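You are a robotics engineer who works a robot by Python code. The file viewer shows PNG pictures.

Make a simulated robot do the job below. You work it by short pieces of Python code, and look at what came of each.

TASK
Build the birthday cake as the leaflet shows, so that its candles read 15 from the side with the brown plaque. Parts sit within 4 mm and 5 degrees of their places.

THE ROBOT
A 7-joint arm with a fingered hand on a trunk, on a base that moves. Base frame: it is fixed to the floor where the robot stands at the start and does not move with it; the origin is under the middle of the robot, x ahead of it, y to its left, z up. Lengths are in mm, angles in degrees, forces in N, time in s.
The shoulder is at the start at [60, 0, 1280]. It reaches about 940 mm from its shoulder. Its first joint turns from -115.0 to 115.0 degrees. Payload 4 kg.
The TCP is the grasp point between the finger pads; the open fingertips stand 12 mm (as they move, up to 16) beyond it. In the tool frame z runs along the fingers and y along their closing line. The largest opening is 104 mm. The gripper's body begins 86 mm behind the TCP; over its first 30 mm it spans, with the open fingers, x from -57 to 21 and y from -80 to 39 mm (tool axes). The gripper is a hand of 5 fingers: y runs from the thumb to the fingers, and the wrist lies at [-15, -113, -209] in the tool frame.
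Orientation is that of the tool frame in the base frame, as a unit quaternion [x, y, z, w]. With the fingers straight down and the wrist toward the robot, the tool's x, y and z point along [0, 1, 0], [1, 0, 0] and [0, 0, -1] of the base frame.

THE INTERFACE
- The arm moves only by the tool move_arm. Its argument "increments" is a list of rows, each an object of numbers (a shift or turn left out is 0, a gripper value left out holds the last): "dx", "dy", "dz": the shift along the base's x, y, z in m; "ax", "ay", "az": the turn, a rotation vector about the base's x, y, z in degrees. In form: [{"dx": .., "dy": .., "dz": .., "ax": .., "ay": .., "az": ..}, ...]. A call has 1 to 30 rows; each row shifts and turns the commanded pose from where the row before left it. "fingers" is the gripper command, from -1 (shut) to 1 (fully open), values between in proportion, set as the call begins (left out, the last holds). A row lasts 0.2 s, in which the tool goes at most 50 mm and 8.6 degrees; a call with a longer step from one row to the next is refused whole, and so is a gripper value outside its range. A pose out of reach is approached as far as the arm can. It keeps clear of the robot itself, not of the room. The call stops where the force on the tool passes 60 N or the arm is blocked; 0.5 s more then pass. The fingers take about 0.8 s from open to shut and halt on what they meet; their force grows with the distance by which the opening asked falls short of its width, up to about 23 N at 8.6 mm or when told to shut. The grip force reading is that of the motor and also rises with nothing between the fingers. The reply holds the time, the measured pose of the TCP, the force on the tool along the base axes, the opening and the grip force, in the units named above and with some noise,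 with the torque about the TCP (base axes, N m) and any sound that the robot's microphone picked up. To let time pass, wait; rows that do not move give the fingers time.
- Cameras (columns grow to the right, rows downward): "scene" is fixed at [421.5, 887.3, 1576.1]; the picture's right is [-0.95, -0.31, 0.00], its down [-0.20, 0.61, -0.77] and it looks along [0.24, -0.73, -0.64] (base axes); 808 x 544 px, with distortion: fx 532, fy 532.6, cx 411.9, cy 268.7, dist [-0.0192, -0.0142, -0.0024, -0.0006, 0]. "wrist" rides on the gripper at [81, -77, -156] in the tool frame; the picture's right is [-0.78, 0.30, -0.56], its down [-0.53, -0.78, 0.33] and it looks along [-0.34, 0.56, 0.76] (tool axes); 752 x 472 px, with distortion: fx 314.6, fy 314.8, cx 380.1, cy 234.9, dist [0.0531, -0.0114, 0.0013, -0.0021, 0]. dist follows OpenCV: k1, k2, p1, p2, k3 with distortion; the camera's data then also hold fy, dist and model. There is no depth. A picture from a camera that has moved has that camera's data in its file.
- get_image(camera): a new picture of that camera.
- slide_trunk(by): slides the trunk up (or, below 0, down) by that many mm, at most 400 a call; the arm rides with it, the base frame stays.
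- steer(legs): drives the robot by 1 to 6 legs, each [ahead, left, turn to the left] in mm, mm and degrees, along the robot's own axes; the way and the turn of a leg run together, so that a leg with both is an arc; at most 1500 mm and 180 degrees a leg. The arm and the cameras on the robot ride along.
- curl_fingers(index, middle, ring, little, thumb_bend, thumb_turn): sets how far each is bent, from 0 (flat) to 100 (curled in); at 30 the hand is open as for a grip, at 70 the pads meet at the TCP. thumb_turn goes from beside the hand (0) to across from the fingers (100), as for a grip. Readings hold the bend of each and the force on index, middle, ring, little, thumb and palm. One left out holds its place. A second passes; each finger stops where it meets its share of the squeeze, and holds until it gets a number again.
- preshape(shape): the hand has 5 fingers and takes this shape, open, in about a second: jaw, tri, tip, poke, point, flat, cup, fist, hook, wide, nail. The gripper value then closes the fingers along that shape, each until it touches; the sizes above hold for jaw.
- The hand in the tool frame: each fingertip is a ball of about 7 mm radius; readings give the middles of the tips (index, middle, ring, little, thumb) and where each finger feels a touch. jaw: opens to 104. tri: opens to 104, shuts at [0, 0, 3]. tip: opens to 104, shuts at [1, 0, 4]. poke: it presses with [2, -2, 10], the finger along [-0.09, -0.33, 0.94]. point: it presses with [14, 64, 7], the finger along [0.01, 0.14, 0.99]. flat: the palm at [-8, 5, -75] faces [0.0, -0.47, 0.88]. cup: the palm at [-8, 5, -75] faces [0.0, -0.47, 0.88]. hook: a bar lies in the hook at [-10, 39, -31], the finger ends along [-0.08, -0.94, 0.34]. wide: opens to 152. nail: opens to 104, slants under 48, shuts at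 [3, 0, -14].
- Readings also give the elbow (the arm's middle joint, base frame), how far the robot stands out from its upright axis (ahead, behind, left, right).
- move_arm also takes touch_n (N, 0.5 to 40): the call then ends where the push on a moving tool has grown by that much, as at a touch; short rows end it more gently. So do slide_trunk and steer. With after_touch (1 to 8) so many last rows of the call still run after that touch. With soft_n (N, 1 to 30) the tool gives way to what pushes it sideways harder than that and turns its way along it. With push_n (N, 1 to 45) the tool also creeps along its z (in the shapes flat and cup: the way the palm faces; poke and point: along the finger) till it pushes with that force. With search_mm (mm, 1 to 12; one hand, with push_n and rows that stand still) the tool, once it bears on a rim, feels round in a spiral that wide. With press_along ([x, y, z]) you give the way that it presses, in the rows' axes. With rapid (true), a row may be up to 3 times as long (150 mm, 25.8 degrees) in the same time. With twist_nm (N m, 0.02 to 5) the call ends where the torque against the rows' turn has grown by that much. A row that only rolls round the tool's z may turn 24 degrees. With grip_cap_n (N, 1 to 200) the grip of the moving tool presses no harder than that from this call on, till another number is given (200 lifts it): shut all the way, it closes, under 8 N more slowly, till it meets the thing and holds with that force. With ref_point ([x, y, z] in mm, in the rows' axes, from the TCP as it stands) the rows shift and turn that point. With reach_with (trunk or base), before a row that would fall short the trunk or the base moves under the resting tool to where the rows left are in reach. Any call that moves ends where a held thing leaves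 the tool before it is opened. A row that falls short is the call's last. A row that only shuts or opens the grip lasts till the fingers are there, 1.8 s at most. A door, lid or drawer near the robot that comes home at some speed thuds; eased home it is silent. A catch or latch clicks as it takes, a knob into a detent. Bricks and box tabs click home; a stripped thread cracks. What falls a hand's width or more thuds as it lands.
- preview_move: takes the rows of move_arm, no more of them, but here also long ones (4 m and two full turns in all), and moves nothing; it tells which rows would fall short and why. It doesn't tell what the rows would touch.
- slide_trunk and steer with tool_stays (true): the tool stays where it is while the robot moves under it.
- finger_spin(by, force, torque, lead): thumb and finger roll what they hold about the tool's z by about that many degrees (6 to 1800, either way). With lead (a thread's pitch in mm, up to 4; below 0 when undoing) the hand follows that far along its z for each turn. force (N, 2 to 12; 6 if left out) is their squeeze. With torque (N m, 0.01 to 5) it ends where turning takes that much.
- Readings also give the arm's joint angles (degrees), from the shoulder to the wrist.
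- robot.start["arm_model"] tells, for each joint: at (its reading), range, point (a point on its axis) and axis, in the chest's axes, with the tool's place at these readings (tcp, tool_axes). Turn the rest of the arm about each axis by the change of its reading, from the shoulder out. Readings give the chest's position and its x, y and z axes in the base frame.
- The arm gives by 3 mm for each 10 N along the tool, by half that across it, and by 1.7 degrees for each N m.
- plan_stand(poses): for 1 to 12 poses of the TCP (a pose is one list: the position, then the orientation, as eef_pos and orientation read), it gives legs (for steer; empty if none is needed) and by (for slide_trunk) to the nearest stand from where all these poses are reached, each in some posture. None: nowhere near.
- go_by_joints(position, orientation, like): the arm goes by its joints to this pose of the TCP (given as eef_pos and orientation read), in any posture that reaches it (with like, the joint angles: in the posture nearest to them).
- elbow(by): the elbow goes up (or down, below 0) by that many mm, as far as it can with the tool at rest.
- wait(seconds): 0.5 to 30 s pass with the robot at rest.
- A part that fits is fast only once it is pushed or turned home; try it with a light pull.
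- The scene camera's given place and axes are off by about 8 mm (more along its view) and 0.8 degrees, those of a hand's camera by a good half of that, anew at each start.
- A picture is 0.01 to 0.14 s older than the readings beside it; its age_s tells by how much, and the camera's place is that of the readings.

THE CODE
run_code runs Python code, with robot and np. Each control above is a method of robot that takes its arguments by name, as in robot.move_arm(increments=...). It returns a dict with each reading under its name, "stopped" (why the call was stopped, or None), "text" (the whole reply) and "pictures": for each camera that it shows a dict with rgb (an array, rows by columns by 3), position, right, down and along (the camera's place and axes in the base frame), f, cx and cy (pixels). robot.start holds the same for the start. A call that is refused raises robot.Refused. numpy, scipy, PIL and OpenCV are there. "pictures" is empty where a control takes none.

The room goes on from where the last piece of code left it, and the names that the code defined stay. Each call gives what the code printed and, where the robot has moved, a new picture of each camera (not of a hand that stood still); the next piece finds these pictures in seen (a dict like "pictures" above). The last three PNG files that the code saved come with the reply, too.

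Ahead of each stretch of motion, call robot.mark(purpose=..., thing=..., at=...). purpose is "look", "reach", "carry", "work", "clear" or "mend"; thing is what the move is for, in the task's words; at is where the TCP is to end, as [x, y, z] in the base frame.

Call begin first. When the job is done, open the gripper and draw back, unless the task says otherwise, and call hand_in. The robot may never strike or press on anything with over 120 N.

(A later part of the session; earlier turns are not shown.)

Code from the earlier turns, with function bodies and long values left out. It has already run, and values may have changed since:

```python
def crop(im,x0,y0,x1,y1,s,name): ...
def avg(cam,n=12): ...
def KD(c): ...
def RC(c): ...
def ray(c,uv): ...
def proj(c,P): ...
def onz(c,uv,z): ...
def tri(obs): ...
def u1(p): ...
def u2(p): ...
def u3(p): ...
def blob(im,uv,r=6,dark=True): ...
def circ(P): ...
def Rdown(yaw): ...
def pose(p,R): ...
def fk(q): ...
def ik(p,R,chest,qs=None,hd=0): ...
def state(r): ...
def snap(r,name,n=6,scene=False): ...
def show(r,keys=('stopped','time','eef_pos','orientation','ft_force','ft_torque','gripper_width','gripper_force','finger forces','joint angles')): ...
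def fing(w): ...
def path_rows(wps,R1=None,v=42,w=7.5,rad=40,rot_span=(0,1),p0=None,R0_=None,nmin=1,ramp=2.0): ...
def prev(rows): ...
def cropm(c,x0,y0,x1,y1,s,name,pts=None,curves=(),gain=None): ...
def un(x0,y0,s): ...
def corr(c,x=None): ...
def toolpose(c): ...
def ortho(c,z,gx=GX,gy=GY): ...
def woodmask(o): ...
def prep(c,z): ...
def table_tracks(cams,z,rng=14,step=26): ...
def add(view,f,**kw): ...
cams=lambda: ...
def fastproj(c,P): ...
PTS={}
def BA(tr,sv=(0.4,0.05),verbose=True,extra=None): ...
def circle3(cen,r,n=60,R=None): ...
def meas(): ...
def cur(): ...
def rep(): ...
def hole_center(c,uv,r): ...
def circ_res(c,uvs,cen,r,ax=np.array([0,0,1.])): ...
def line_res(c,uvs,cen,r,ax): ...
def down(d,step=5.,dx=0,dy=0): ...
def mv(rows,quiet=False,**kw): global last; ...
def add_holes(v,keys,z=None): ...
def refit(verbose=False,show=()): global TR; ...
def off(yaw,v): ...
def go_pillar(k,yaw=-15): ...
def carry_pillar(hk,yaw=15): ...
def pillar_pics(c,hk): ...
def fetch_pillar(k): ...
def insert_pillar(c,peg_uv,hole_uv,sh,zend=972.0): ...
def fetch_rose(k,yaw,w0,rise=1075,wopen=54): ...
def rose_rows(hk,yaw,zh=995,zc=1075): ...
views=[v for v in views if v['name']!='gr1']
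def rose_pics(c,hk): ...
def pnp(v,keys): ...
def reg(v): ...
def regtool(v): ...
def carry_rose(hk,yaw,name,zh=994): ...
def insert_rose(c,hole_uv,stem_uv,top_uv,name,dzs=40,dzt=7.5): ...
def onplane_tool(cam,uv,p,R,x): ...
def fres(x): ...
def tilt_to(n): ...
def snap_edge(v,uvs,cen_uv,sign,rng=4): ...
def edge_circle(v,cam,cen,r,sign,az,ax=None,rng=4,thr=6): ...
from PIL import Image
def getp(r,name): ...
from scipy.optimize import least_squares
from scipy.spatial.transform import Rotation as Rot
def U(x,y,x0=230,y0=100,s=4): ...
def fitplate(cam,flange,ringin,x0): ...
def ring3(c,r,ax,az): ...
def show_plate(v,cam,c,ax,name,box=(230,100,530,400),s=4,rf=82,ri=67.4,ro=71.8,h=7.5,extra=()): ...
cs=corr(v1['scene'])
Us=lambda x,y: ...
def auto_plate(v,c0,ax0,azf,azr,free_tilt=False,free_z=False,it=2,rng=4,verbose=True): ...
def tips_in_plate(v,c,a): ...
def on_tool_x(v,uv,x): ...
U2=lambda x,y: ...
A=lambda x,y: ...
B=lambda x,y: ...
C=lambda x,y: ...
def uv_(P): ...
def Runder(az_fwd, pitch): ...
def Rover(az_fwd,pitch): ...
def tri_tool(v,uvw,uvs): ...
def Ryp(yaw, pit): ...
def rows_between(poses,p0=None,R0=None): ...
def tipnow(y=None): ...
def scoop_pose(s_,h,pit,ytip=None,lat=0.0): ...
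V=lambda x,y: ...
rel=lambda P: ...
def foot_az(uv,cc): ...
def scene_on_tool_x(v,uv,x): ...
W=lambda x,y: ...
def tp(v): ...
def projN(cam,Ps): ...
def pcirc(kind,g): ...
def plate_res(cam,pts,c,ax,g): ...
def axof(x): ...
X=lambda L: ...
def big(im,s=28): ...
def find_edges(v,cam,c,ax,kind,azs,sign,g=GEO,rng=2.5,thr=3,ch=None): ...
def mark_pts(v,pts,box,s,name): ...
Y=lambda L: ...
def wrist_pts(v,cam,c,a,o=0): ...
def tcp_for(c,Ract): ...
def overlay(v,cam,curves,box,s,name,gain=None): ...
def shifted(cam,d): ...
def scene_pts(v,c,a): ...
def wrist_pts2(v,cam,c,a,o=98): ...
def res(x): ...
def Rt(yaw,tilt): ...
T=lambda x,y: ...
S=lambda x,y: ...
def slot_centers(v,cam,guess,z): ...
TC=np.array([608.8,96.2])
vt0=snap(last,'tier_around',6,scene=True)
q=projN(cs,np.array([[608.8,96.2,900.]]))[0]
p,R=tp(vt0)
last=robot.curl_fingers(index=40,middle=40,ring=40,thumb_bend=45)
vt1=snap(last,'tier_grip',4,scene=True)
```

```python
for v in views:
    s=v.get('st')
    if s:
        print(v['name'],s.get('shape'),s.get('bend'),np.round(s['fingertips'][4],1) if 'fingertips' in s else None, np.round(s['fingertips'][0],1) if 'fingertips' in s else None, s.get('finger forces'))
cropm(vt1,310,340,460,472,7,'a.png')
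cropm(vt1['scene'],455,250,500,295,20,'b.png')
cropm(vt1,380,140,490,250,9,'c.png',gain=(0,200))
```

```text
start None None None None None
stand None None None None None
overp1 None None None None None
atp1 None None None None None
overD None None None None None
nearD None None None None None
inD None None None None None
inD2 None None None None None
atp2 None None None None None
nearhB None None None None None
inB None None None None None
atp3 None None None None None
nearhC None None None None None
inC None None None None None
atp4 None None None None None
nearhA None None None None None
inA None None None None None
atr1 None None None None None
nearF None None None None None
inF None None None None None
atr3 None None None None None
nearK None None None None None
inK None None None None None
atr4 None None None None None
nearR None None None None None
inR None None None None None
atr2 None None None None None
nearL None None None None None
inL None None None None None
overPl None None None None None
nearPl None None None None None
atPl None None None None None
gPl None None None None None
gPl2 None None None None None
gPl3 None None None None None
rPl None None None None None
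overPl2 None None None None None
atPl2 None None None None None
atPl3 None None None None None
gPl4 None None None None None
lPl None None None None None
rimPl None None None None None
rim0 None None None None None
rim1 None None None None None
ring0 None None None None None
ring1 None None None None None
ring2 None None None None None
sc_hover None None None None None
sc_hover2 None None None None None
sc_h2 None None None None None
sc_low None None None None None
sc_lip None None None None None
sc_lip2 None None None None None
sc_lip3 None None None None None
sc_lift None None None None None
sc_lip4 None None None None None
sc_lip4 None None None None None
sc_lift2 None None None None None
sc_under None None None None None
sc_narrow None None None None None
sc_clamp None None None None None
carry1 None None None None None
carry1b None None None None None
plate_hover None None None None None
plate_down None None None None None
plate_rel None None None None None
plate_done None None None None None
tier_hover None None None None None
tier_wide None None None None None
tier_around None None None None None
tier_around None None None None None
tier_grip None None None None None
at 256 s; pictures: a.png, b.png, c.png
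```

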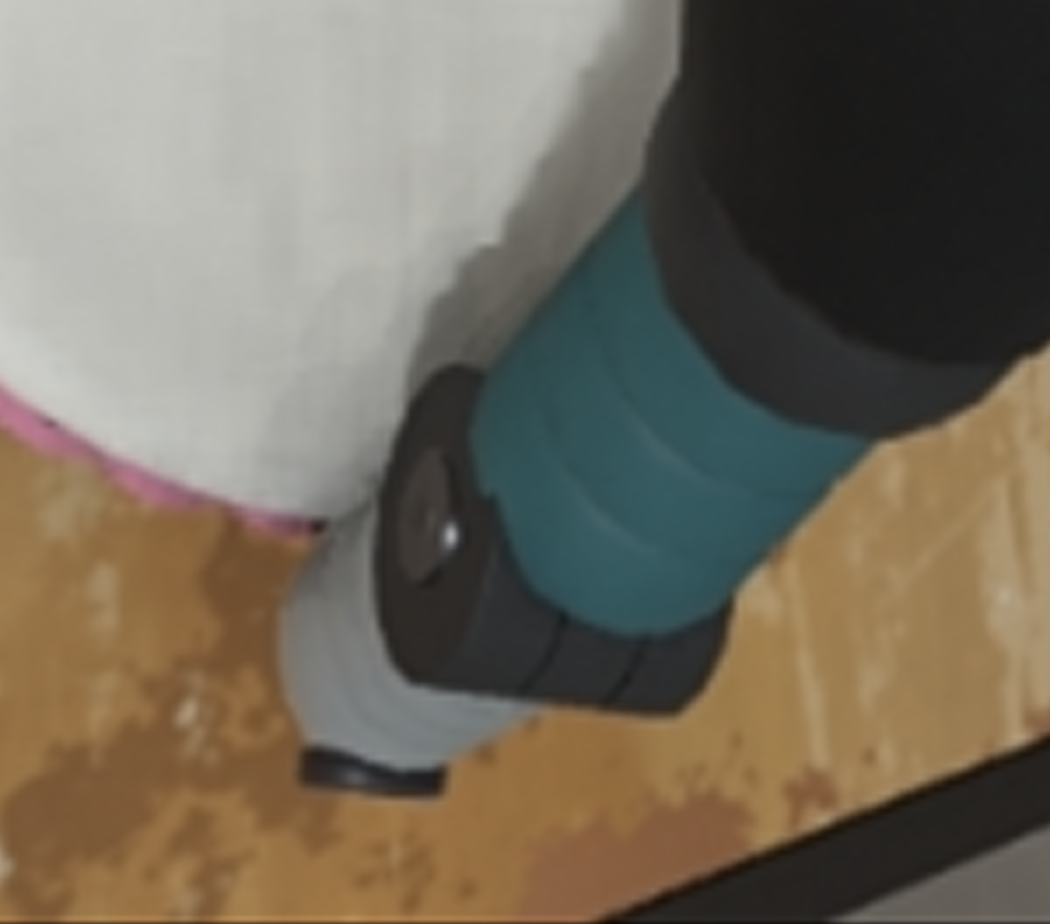

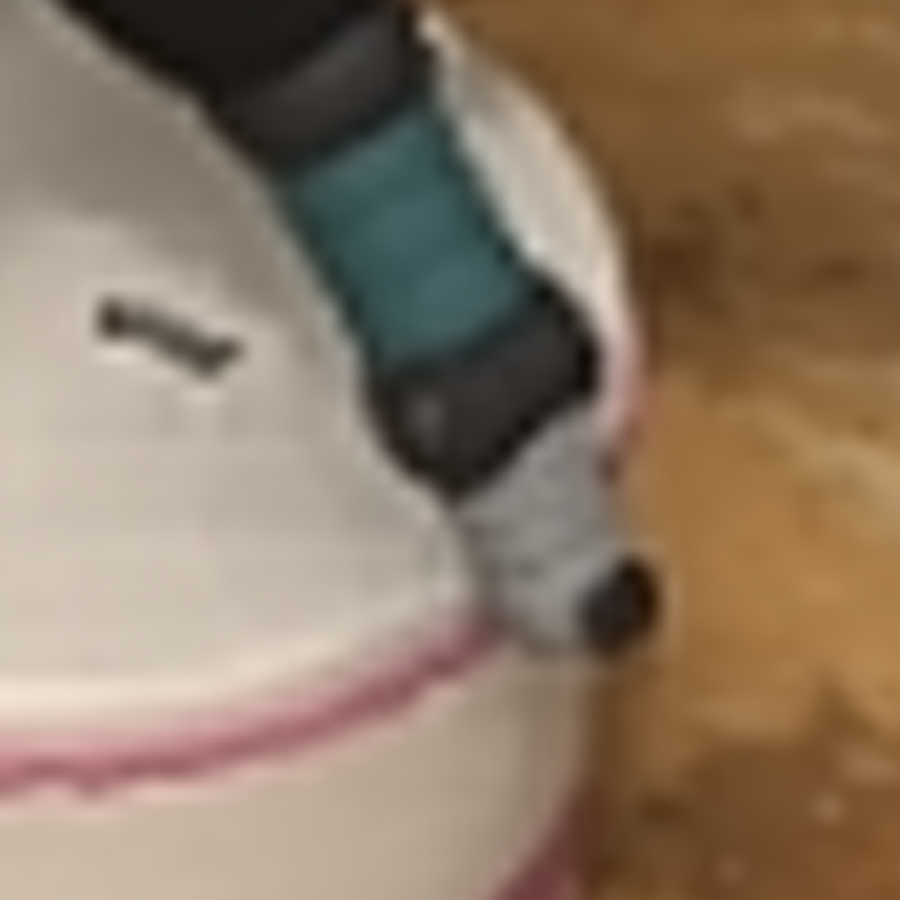

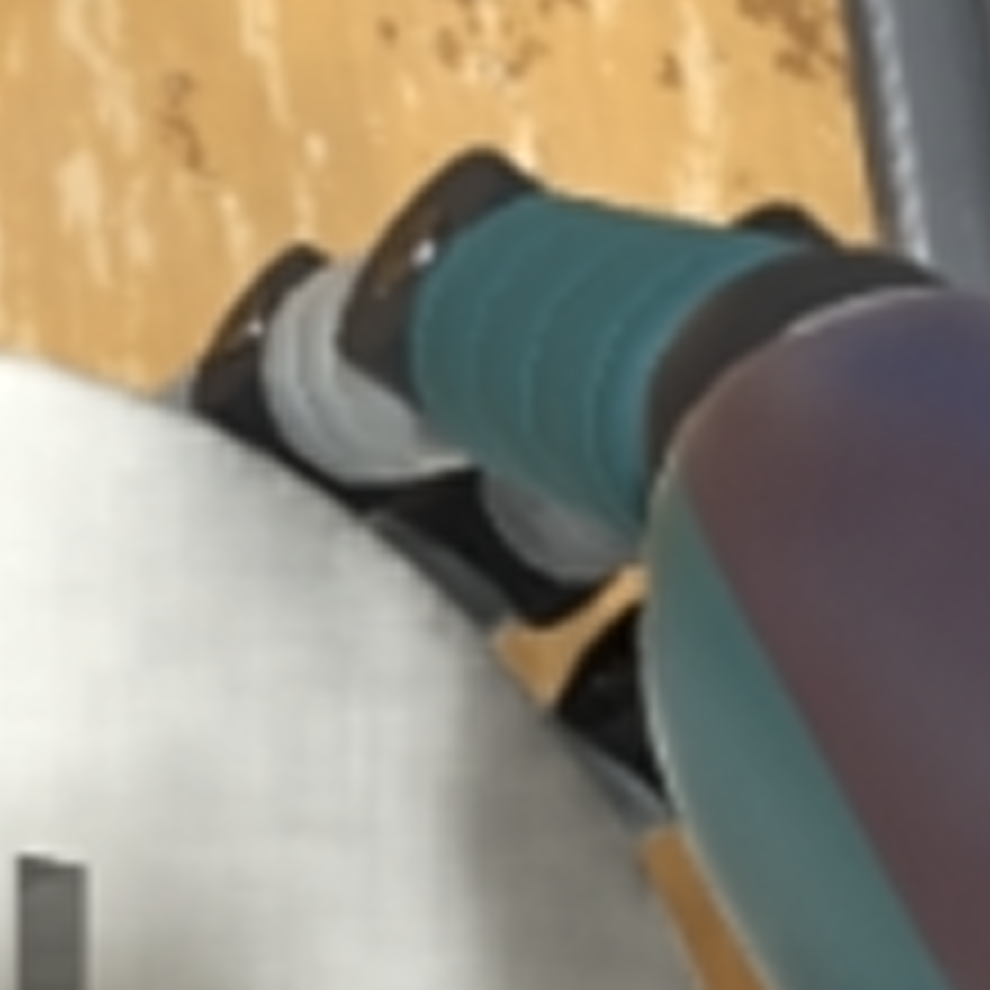

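```python
for v in views[-48:]:
    s=v.get('st')
    if s and 'tips' in s:
        print(v['name'],s['w'],s['tips'][4],s['tips'][0],s['tips'][1])
# joint pin (side cap) and nail in both pictures
print('pin',tri_tool(vt1,U(428,515,310,340,7),U(425,412,455,250,20)))
print('nail',tri_tool(vt1,U(372,770,310,340,7),U(620,605,455,250,20)))
```

```text
nearR 26.3 [  0.5 -21.6   3.2] [ 9.2 19.7  3.9] [-8.5 19.9  2.7]
inR 26.1 [  1.4 -20.7   3. ] [ 9.2 19.7  3.9] [-8.5 19.9  2.7]
atr2 51.3 [  0.7 -33.8   2.7] [ 9.  32.7  3.8] [-9.2 32.5  4.4]
nearL 23.1 [  0.  -21.9   3.4] [ 9.8 19.   4.6] [-8.3 19.4  4.4]
inL 23.2 [  0.  -21.9   3.4] [10.  17.3  4.1] [-8.3 19.4  4.4]
overPl 148.2 [ -1.2 -81.7 -12.5] [  6.4  79.9 -12.7] [-10.7  80.2 -12.3]
nearPl 92.8 [  4.5 -52.4   2.7] [ 6.2 53.7  3.7] [-11.5  53.6   5. ]
atPl 91.6 [  4.6 -53.    4.2] [ 6.2 53.7  3.7] [-11.5  55.3   5.2]
gPl 103.8 [  6.4 -56.7   3.9] [ 6.6 61.6  0.8] [-11.3  63.6   3.8]
gPl2 100.1 [  9.8 -52.8   3.4] [ 6.6 61.6  0.8] [-13.3  66.4   3.2]
gPl3 119.1 [ 26.1 -67.8  -4. ] [ 6.  64.2  0.9] [-12.9  47.8   3.6]
rPl 113.7 [ 15.4 -62.    0.6] [ 6.6 67.1 -0.9] [-12.9  50.5   3.2]
overPl2 102.6 [  1.8 -58.2   1.7] [ 8.7 58.5  2.7] [-8.2 59.5  4.2]
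atPl2 103.7 [ -0.1 -61.2   1.2] [ 8.7 58.5  2.7] [-8.2 59.5  4.2]
atPl3 96.8 [ -0.1 -55.5   3. ] [ 8.2 52.8  5.2] [-9.5 55.2  3.9]
gPl4 107.5 [ -1.  -54.2   2.5] [ 9.8 67.5 -1.5] [-9.  67.9  2.3]
lPl 117.5 [  0.  -60.2   1.7] [ 8.  72.6 -3.8] [-10.9  71.5   2.3]
rimPl 26.9 [  0.5 -20.3   2.8] [ 8.2 19.6  3.8] [-9.1 20.4  4. ]
rim0 26.7 [  0.5 -20.3   2.8] [ 8.2 19.6  3.8] [-9.1 20.4  4. ]
rim1 12.0 [ -0.3 -12.1   1.7] [7.6 9.6 3. ] [-9.4  6.1  4.9]
ring0 14.4 [  0.8 -14.9   2.7] [ 8.7 12.8  4.1] [-9.1 13.7  4.2]
ring1 13.9 [  0.8 -14.9   2.7] [ 9.3 13.7  3.5] [-9.1 13.7  4.2]
ring2 0.0 [-0.6 -2.6  1.1] [7.5 3.  4.1] [-11.4   2.9   2.3]
sc_hover 0.0 [ 2.4  8.6 -3.6] [10.7 -1.8  1.5] [-10.   -6.4  -1.6]
sc_hover2 0.0 [ 2.4  8.6 -3.6] [10.7 -1.8  1.5] [-10.   -6.4  -1.6]
sc_h2 55.8 [  0.2 -35.3   2.8] [ 9.2 35.5  4.1] [-10.1  34.7   3. ]
sc_low 55.6 [  0.2 -35.3   2.8] [ 9.2 35.5  4.1] [-9.3 34.4  4. ]
sc_lip 56.0 [ -0.6 -36.8   3.3] [ 9.2 35.5  4.1] [-8.3 34.9  4.5]
sc_lip2 56.0 [ -0.6 -36.8   3.3] [ 8.8 34.5  4.4] [-8.3 34.9  4.5]
sc_lip3 56.1 [ -0.6 -36.8   3.3] [ 7.9 35.7  3.9] [-8.3 34.9  4.5]
sc_lift 56.2 [ -0.6 -36.8   3.3] [ 9.5 34.4  3.1] [-8.3 34.9  4.5]
sc_lip4 56.2 [ -0.6 -36.8   3.3] [ 9.5 34.4  3.1] [-8.3 34.9  4.5]
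sc_lip4 56.3 [ -0.6 -36.8   3.3] [ 7.4 34.8  4.3] [-8.3 34.9  4.5]
sc_lift2 56.3 [ -0.6 -36.8   3.3] [ 7.4 34.8  4.3] [-8.3 34.9  4.5]
sc_under 56.8 [ -0.6 -36.8   3.3] [ 7.9 36.   5. ] [-8.9 36.   4.4]
sc_narrow 26.7 [ -0.1 -19.8   2.8] [ 8.3 20.   3.6] [-9.4 19.2  3.8]
sc_clamp 5.9 [  6.6  18.4 -12.7] [ 8.3 29.1  4.8] [-9.3 26.7  4.6]
carry1 6.0 [  6.6  18.4 -12.7] [ 8.1 28.4  5.5] [-8.5 26.2  4.6]
carry1b 6.0 [  6.6  18.4 -12.7] [ 8.1 28.4  5.5] [-8.5 26.2  4.6]
plate_hover 6.1 [  6.3  18.1 -12.6] [ 8.1 28.4  5.5] [-8.5 26.2  4.6]
plate_down 6.0 [  6.3  18.1 -12.6] [ 8.1 28.4  5.5] [-8.5 26.2  4.6]
plate_rel 30.1 [  1.3 -15.4  -1.3] [ 8.1 28.4  5.5] [-8.5 26.2  4.6]
plate_done 41.5 [ -1.7 -26.5   2.1] [ 8.1 28.4  5.5] [-8.5 26.2  4.6]
tier_hover 133.6 [ -0.1 -59.8  -0.1] [ 10.4  87.1 -14.9] [-10.8  88.5  -6.8]
tier_wide 151.3 [  1.  -83.4 -13.5] [  6.3  83.1 -14.5] [-10.5  85.2 -13.3]
tier_around 151.7 [  0.3 -83.1 -14.9] [  6.3  83.1 -14.5] [-11.7  83.  -12.8]
tier_around 151.7 [  0.3 -83.1 -14.9] [  6.3  83.1 -14.5] [-11.7  83.  -12.8]
tier_grip 126.4 [-19.4 -65.4  -5.7] [ 8.2 73.7 -6.5] [-10.7  70.6  -3.8]
pin (array([ -5.4, -58.7, -25.1]), np.float64(0.6))
nail (array([-19.7, -70.9,  -4.3]), np.float64(0.1))
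at 256 s; pictures: none, as the robot has not moved
```

```python
cropm(vt0,390,135,480,225,11,'a.png',gain=(0,200))
cropm(vt0['scene'],420,222,455,256,28,'b.png')
def tool_plane(v,uv,axis,val):
    cw=corr(v); p,R=tp(v); o=R.inv().apply(np.array(cw['position'])-p); d=R.inv().apply(np.array(ray(cw,np.array(uv,float))).ravel())
    return o+d*(val-o[axis])/d[axis]
p,R=tp(vt0)
print(projN(corr(vt0),[p+R.apply(t) for t in vt0['st']['tips'][:3]]))
# tier centre now
for v in (vt0,vt1):
    sc=corr(v['scene'])
    print(slot_centers(v,corr(v),[PTS['s1'],PTS['s2']],911))
```

```text
[[415.   178.62]
 [432.26 194.91]
 [451.94 205.69]]
[[624.9   91.51 911.  ]
 [588.26 101.96 911.  ]]
[[623.56  91.75 911.  ]
 [585.85 104.2  911.  ]]
at 256 s; pictures: a.png, b.png
```

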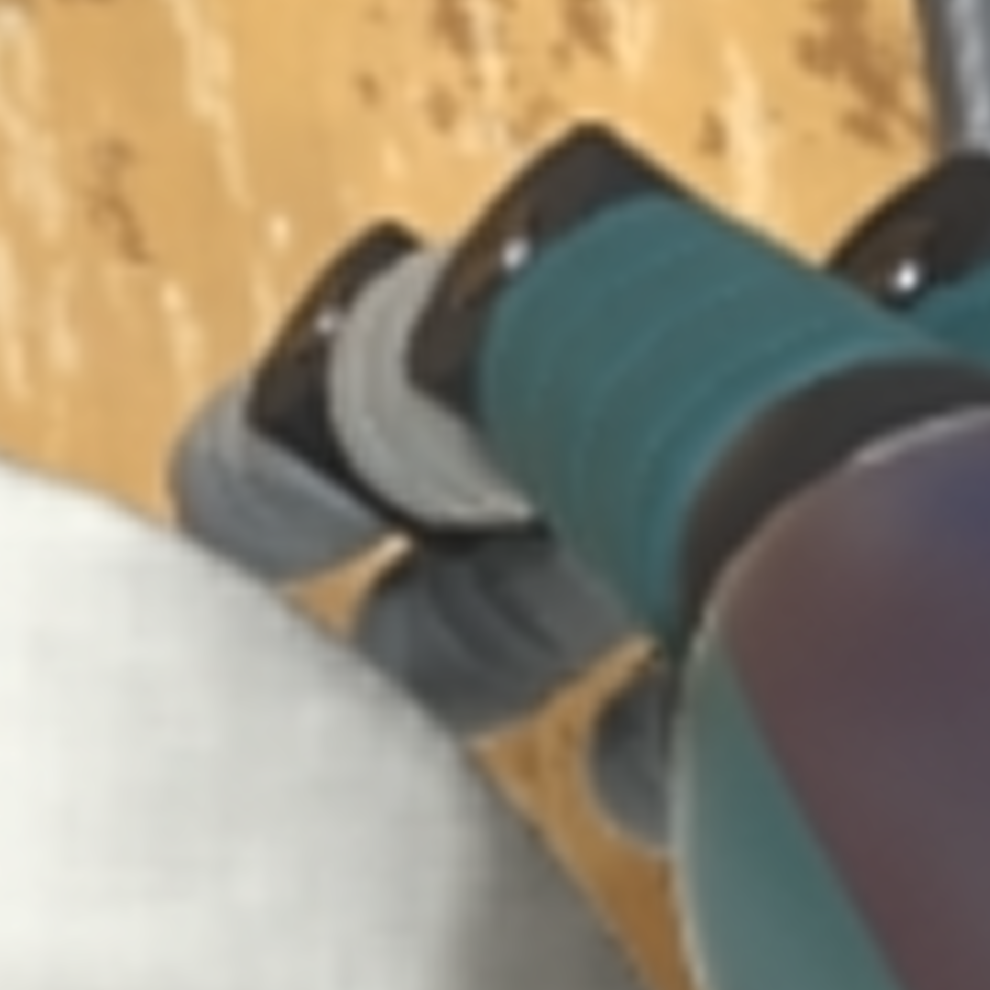

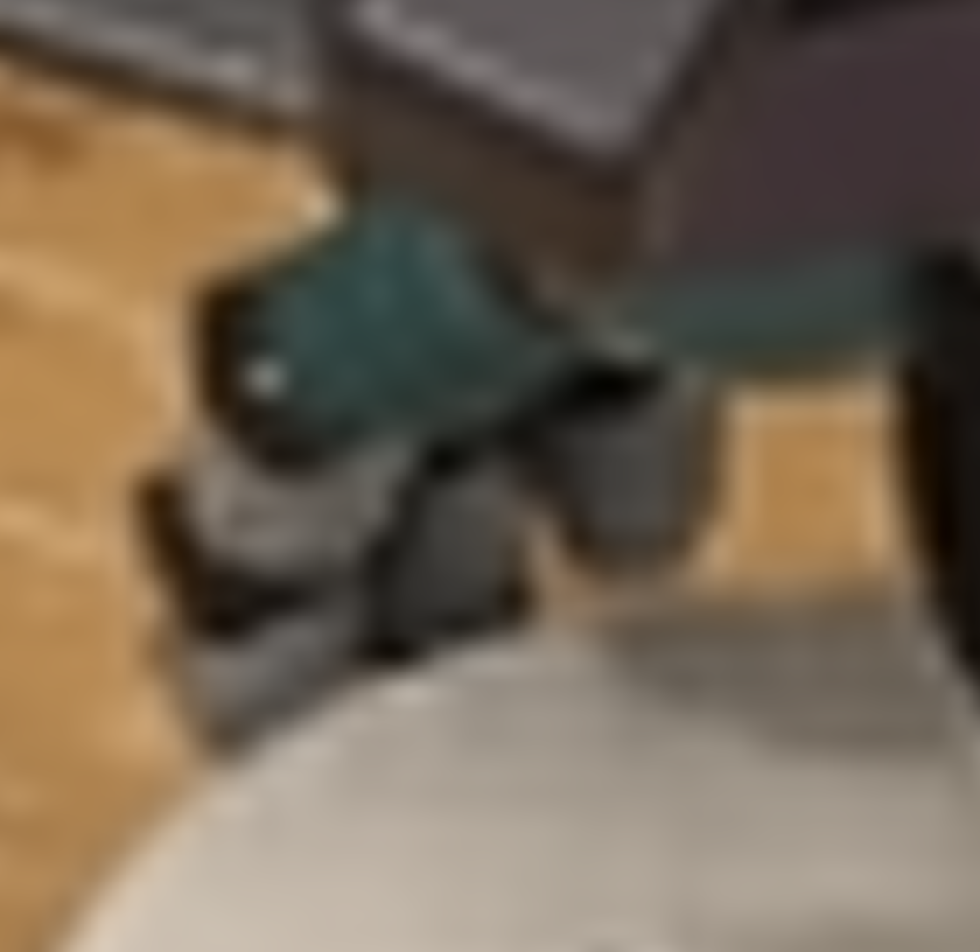

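```python
for nm,v,pts,org in (('wide',vt0,[(310,325),(495,258)],(390,135,11)),('grip',vt1,[(245,330),(410,260)],(380,140,9))):
    print(nm,'tip',v['st']['tips'][0])
    for uv in pts:
        for xx in (14,16,18):
            print('  x',xx,np.round(tool_plane(v,U(*uv,*org),0,xx),1),end='')
        print()
```

```text
wide tip [  6.3  83.1 -14.5]
  x 14 [ 14.   81.7 -26.8]  x 16 [ 16.   76.7 -30.9]  x 18 [ 18.   71.7 -35.1]
  x 14 [ 14.   72.9 -45.3]  x 16 [ 16.   68.2 -48.8]  x 18 [ 18.   63.5 -52.4]
grip tip [ 8.2 73.7 -6.5]
  x 14 [ 14.   76.8 -17.3]  x 16 [ 16.   71.9 -21.8]  x 18 [ 18.   67.  -26.3]
  x 14 [ 14.   69.  -38.3]  x 16 [ 16.   64.3 -42.1]  x 18 [ 18.   59.7 -45.9]
at 256 s; pictures: none, as the robot has not moved
```

```python
def fit_top(v,cam,c0,azs,r=64.0,z=911.,rng=3,sign=-1):
    c=np.array([c0[0],c0[1],z],float)
    for it in range(3):
        e=edge_circle(v,cam,c,r,sign,np.array(azs,float),rng=rng)
        s=least_squares(lambda x:circ_res(cam,e,np.array([x[0],x[1],z]),r),c[:2],loss='soft_l1',f_scale=.5); c[:2]=s.x
    return c,np.round(np.std(s.fun),2),len(e)
for v in (vt0,vt1):
    sc=corr(v['scene'])
    print('scene slots',)
    im=v['scene']
    # slot centroids in the scene picture
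    out=[]
    for g in ([626,92,911],[587,103,911]):
        u=projN(sc,[np.array(g,float)])[0]; x0,y0=int(round(u[0])),int(round(u[1])); sub=np.asarray(im['f32'] if 'f32' in im else im['rgb'],float).mean(2)[y0-4:y0+5,x0-5:x0+6]
        wgt=np.clip(np.percentile(sub,70)-sub-15,0,None); yy,xx=np.indices(sub.shape)
        out.append(onz(sc,np.array([(wgt*xx).sum()/wgt.sum()+x0-5,(wgt*yy).sum()/wgt.sum()+y0-4]),911))
    out=np.array(out); print(out,out.mean(0),np.degrees(np.arctan2(*(out[0]-out[1])[1::-1])))
p,R=meas(); print(p+R.apply([2.3,.3,-14]))
cropm(vt1,360,215,410,355,7,'a.png')
```

```text
scene slots
[[626.39  91.12 911.  ]
 [586.37  97.54 911.  ]] [606.38  94.33 911.  ] -9.109142551998163
scene slots
[[623.46  92.81 911.  ]
 [584.89 100.93 911.  ]] [604.17  96.87 911.  ] -11.89746592290973
[604.32 101.26 912.54]
at 256 s; pictures: a.png
```

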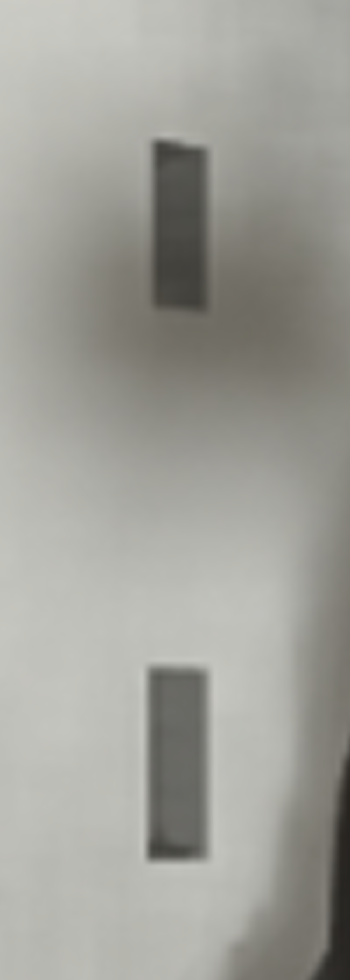

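```python
cw=corr(vt1); p,R=tp(vt1)
A=[np.array([onz(cw,np.array(U(x,y,360,215,7)),911) for x,y in c]) for c in ([(153,140),(208,147),(208,311),(153,307)],[(149,667),(207,669),(208,860),(148,858)])]
for a in A: print(a.mean(0), np.linalg.norm(a[0]-a[1]),np.linalg.norm(a[1]-a[2]))
d=A[0].mean(0)-A[1].mean(0); c_=(A[0].mean(0)+A[1].mean(0))/2
print(np.linalg.norm(d),np.degrees(np.arctan2(d[1],d[0])),c_,R.inv().apply(c_-p),p)
```

```text
[625.65  93.61 911.  ] 5.338077160916087 13.879479985807116
[584.9  104.42 911.  ] 5.265538064216291 14.064825489109554
42.15496556454575 -14.848573753554279 [605.27  99.01 911.  ] [  1.1    2.92 -12.77] [601.03 101.11 898.74]
at 256 s; pictures: none, as the robot has not moved
```

```python
TC2=np.array([604.8,100.1,911.]); RT2=Rt(-40,7.0)
pg=TC2-RT2.apply([-3.5,9.5,-15.5])-np.array([1,.7,1.4]); print(pg,cur()[0])
robot.mark(purpose='mend',thing='top tier',at=[float(x) for x in pg])
p0,R0=cur()
rows=[dict(dx=0.),dict(dx=0.)]+rows_between([(p0+(pg-p0)*f,Rot.from_rotvec((RT2*R0.inv()).as_rotvec()*f)*R0) for f in (.35,.7,1.)])
mv(rows,fingers=1.0); print(last['fingertips'])
vt2=snap(last,'tier_around2',4,scene=True)
Image.fromarray(vt2['rgb']).resize((1504,944),Image.BICUBIC).save('a.png')
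cropm(vt2['scene'],q[0]-70,q[1]-70,q[0]+70,q[1]+60,7,'b.png')
```

```text
[597.38 109.36 895.37] [599.08 101.77 896.23]
t 257.8 stop None p [598.  109.5 895.5] cmd [597.38 109.36 895.37] yaw -39.7 z [-5.4  4.4] F [0.6, -0.2, -1.5] T [0.01, -0.03, -0.02] w 152.1 g 0.1 ff [0.1, 0.0, 0.1, 0.0, 0.1, 0.0] q [-37.  47. -34. 121.  -7.  -1.  63.]
[[6.5, 82.4, -15.5], [-10.9, 83.1, -14.4], [-28.4, 84.3, -17.3], [-45.8, 77.9, -38.3], [-0.1, -83.3, -14.7]]
at 258 s; pictures: scene, wrist, a.png, b.png
```

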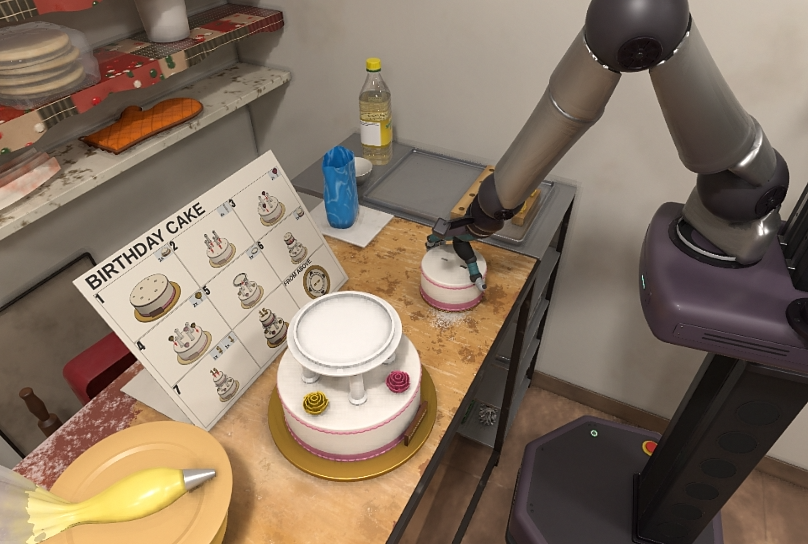

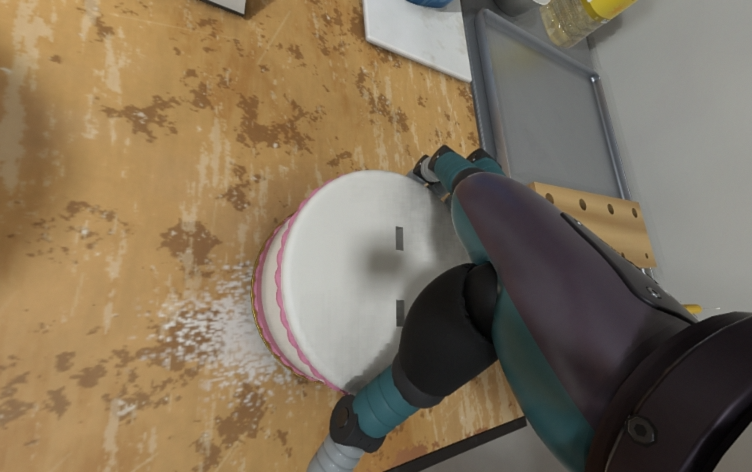

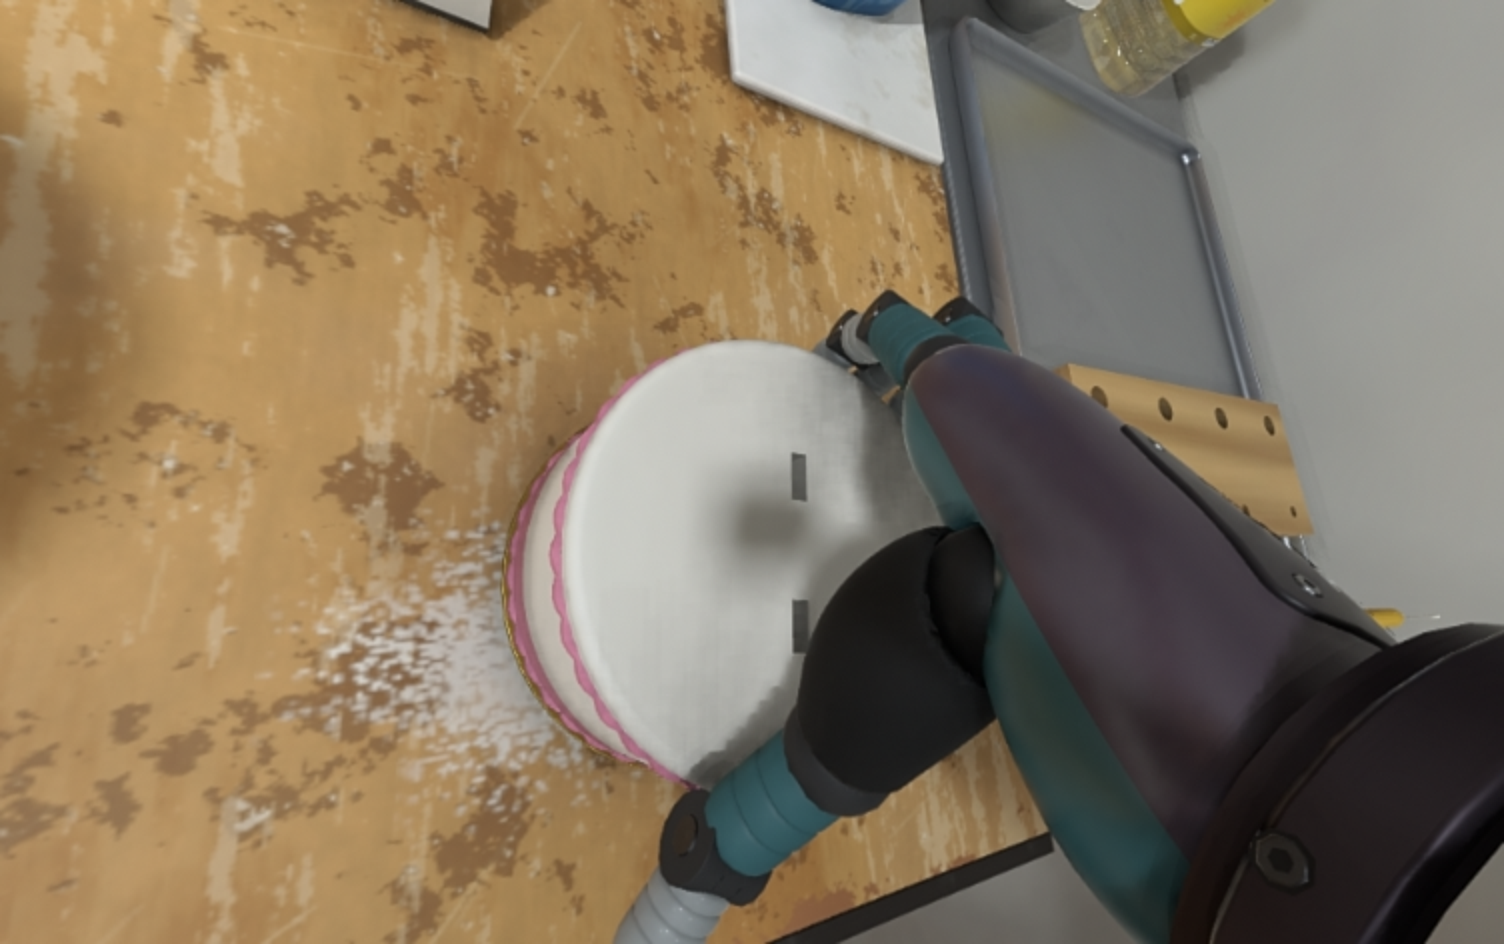

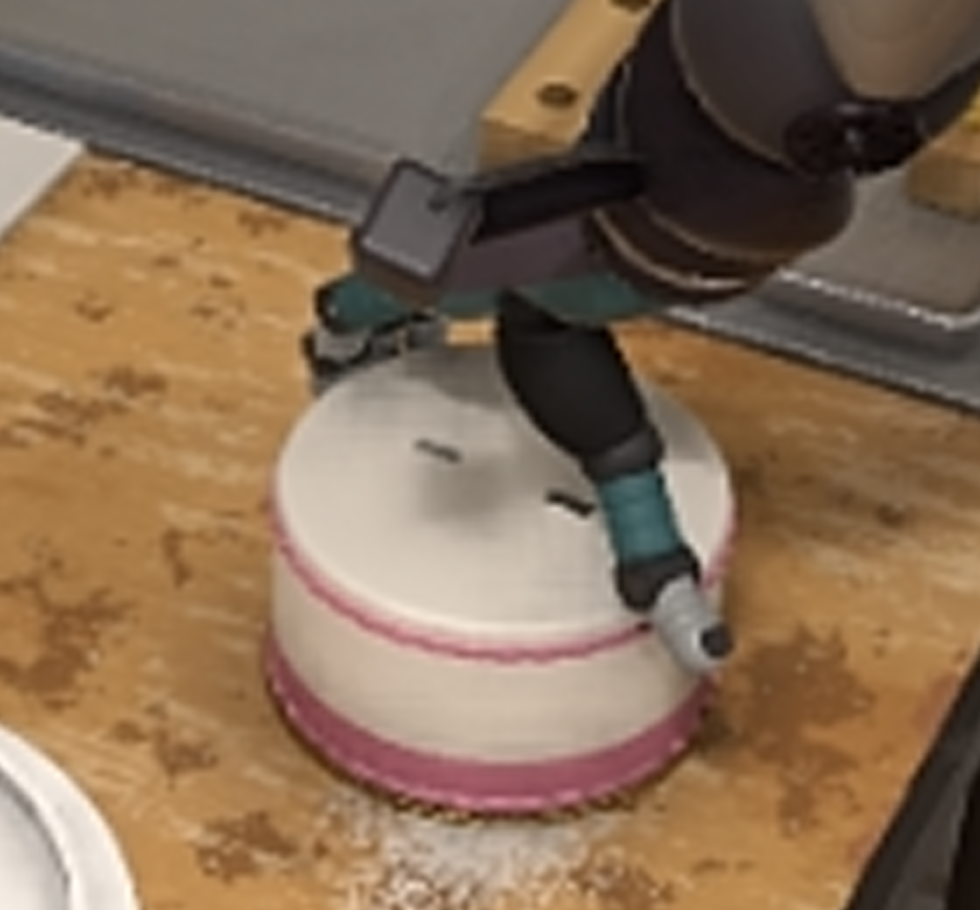

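```python
robot.mark(purpose='reach',thing='top tier',at=[float(x) for x in pg])
last=robot.curl_fingers(thumb_bend=34,thumb_turn=100); rep(); print(last['bend'],last['fingertips'])
vt3=snap(last,'tier_thumb',4,scene=True)
Image.fromarray(vt3['rgb']).resize((1504,944),Image.BICUBIC).save('a.png')
cropm(vt3['scene'],q[0]-70,q[1]-70,q[0]+70,q[1]+60,7,'b.png')
```

```text
t 259.3 stop None p [597.  109.9 895.4] cmd [597.38 109.36 895.37] yaw -39.6 z [-5.6  4.3] F [-1.7, 2.3, 3.6] T [0.05, 0.06, -0.04] w 130.7 g 3.7 ff [2.2, 0.0, 0.0, 0.0, 5.7, 0.0] q [-37.  47. -34. 121.  -7.  -1.  62.]
   | mean force: [-1.67, 1.3, 1.97]
   | touch: [[6.7, 75.2, -24.8], -, -, -, [5.4, -51.0, -8.5]]
[13.0, 16.0, 13.0, 0.0, 21.0, 97.0] [[6.4, 83.1, -14.8], [-10.9, 83.1, -14.4], [-28.4, 84.3, -17.3], [-45.8, 77.9, -38.3], [6.7, -61.9, 1.6]]
at 259 s; pictures: scene, wrist, a.png, b.png
```

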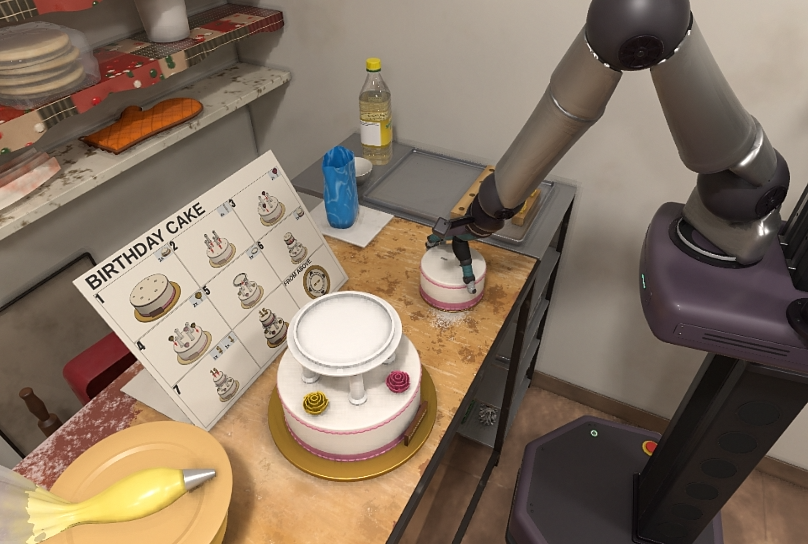

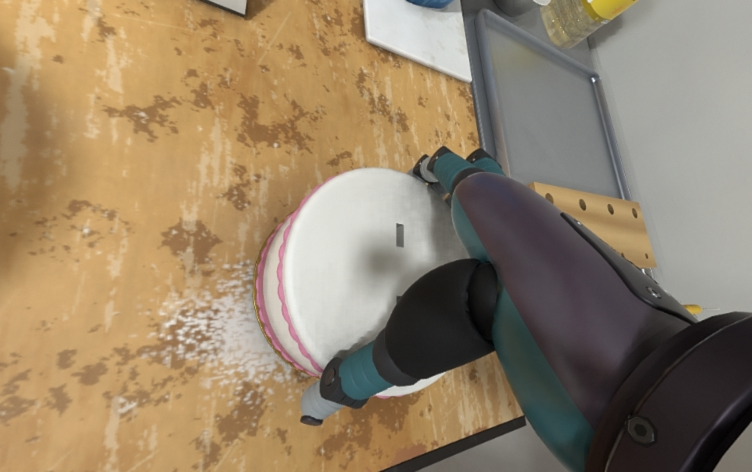

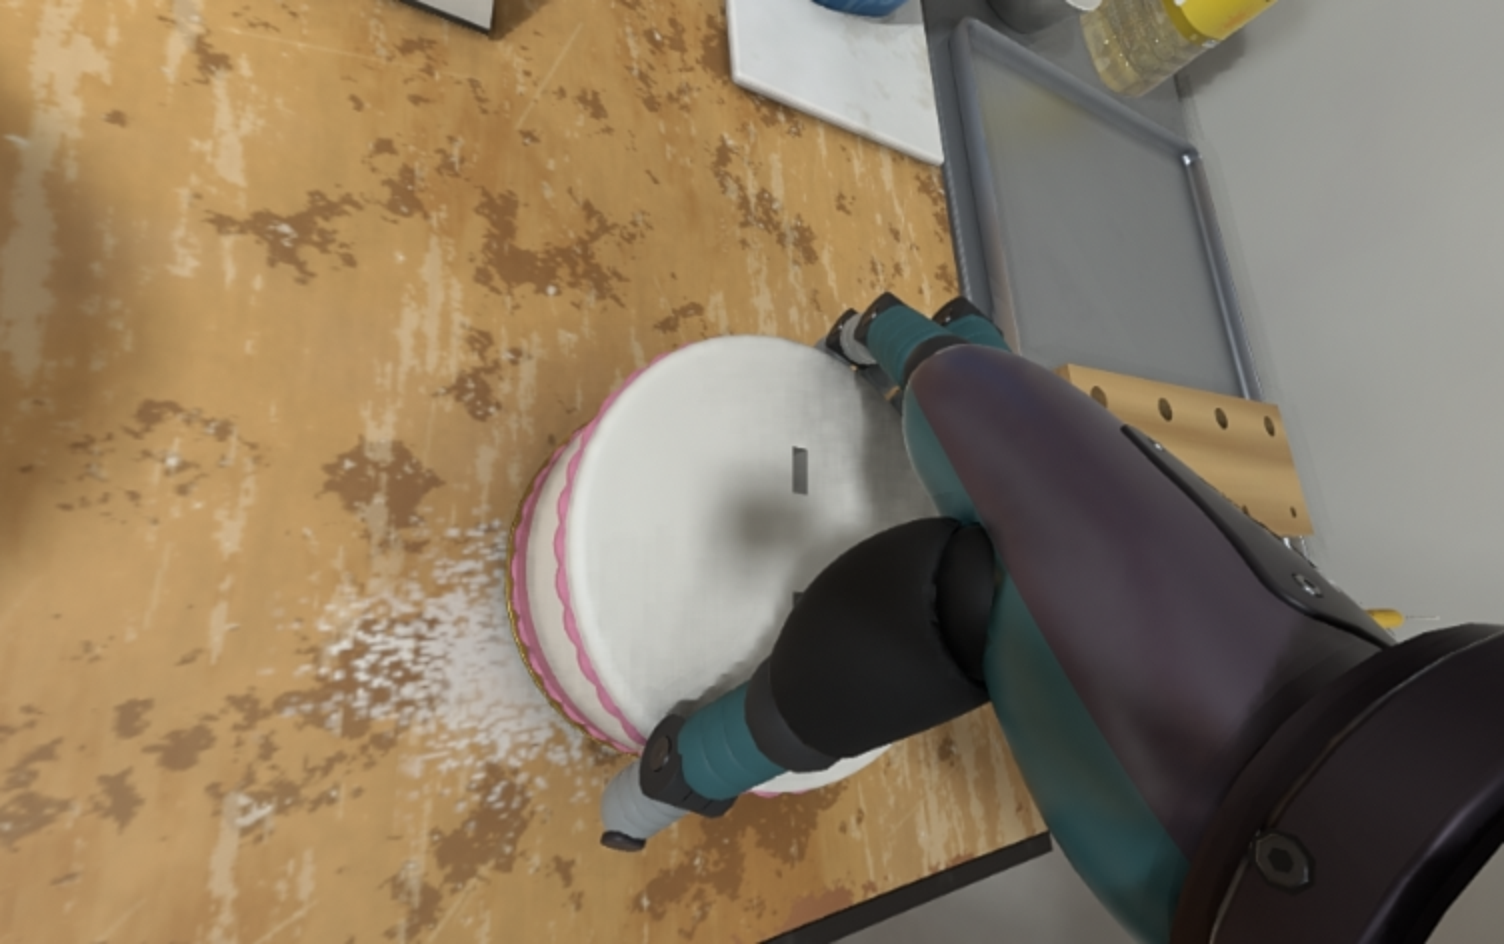

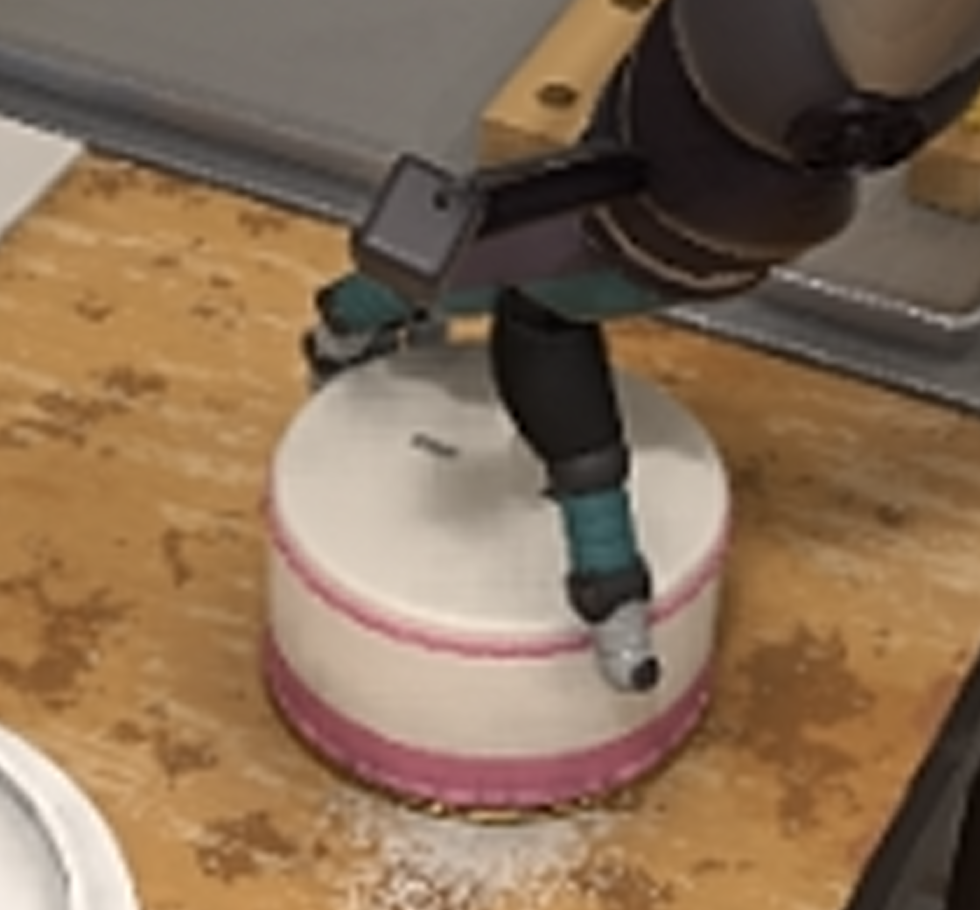

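```python
last=robot.curl_fingers(middle=45,ring=45,thumb_bend=50); rep(); print(last['bend'],last['fingertips'])
vt4=snap(last,'tier_sq',4,scene=True)
Image.fromarray(vt4['rgb']).resize((1504,944),Image.BICUBIC).save('a.png')
cropm(vt4['scene'],q[0]-70,q[1]-70,q[0]+70,q[1]+60,7,'b.png')
```

```text
t 260.3 stop None p [600.3 108.4 896. ] cmd [597.38 109.36 895.37] yaw -39.6 z [-5.2  4.1] F [4.3, -1.4, 1.5] T [-0.15, -0.1, 0.08] w 130.5 g 8.7 ff [0.1, 4.5, 6.2, 0.0, 7.0, 0.1] q [-37.  47. -35. 121.  -7.  -1.  63.]
   | mean force: [1.57, -0.04, 1.9]
   | touch: [-, [-10.8, 73.4, -8.3], [-29.1, 69.0, -9.3], -, [3.8, -53.8, -9.0]]
[15.0, 19.0, 21.0, 0.0, 11.0, 100.0] [[6.5, 82.1, -13.3], [-11.7, 79.1, -7.9], [-30.9, 73.0, -8.6], [-45.8, 77.9, -38.3], [5.9, -63.3, 0.1]]
at 260 s; pictures: scene, wrist, a.png, b.png
```

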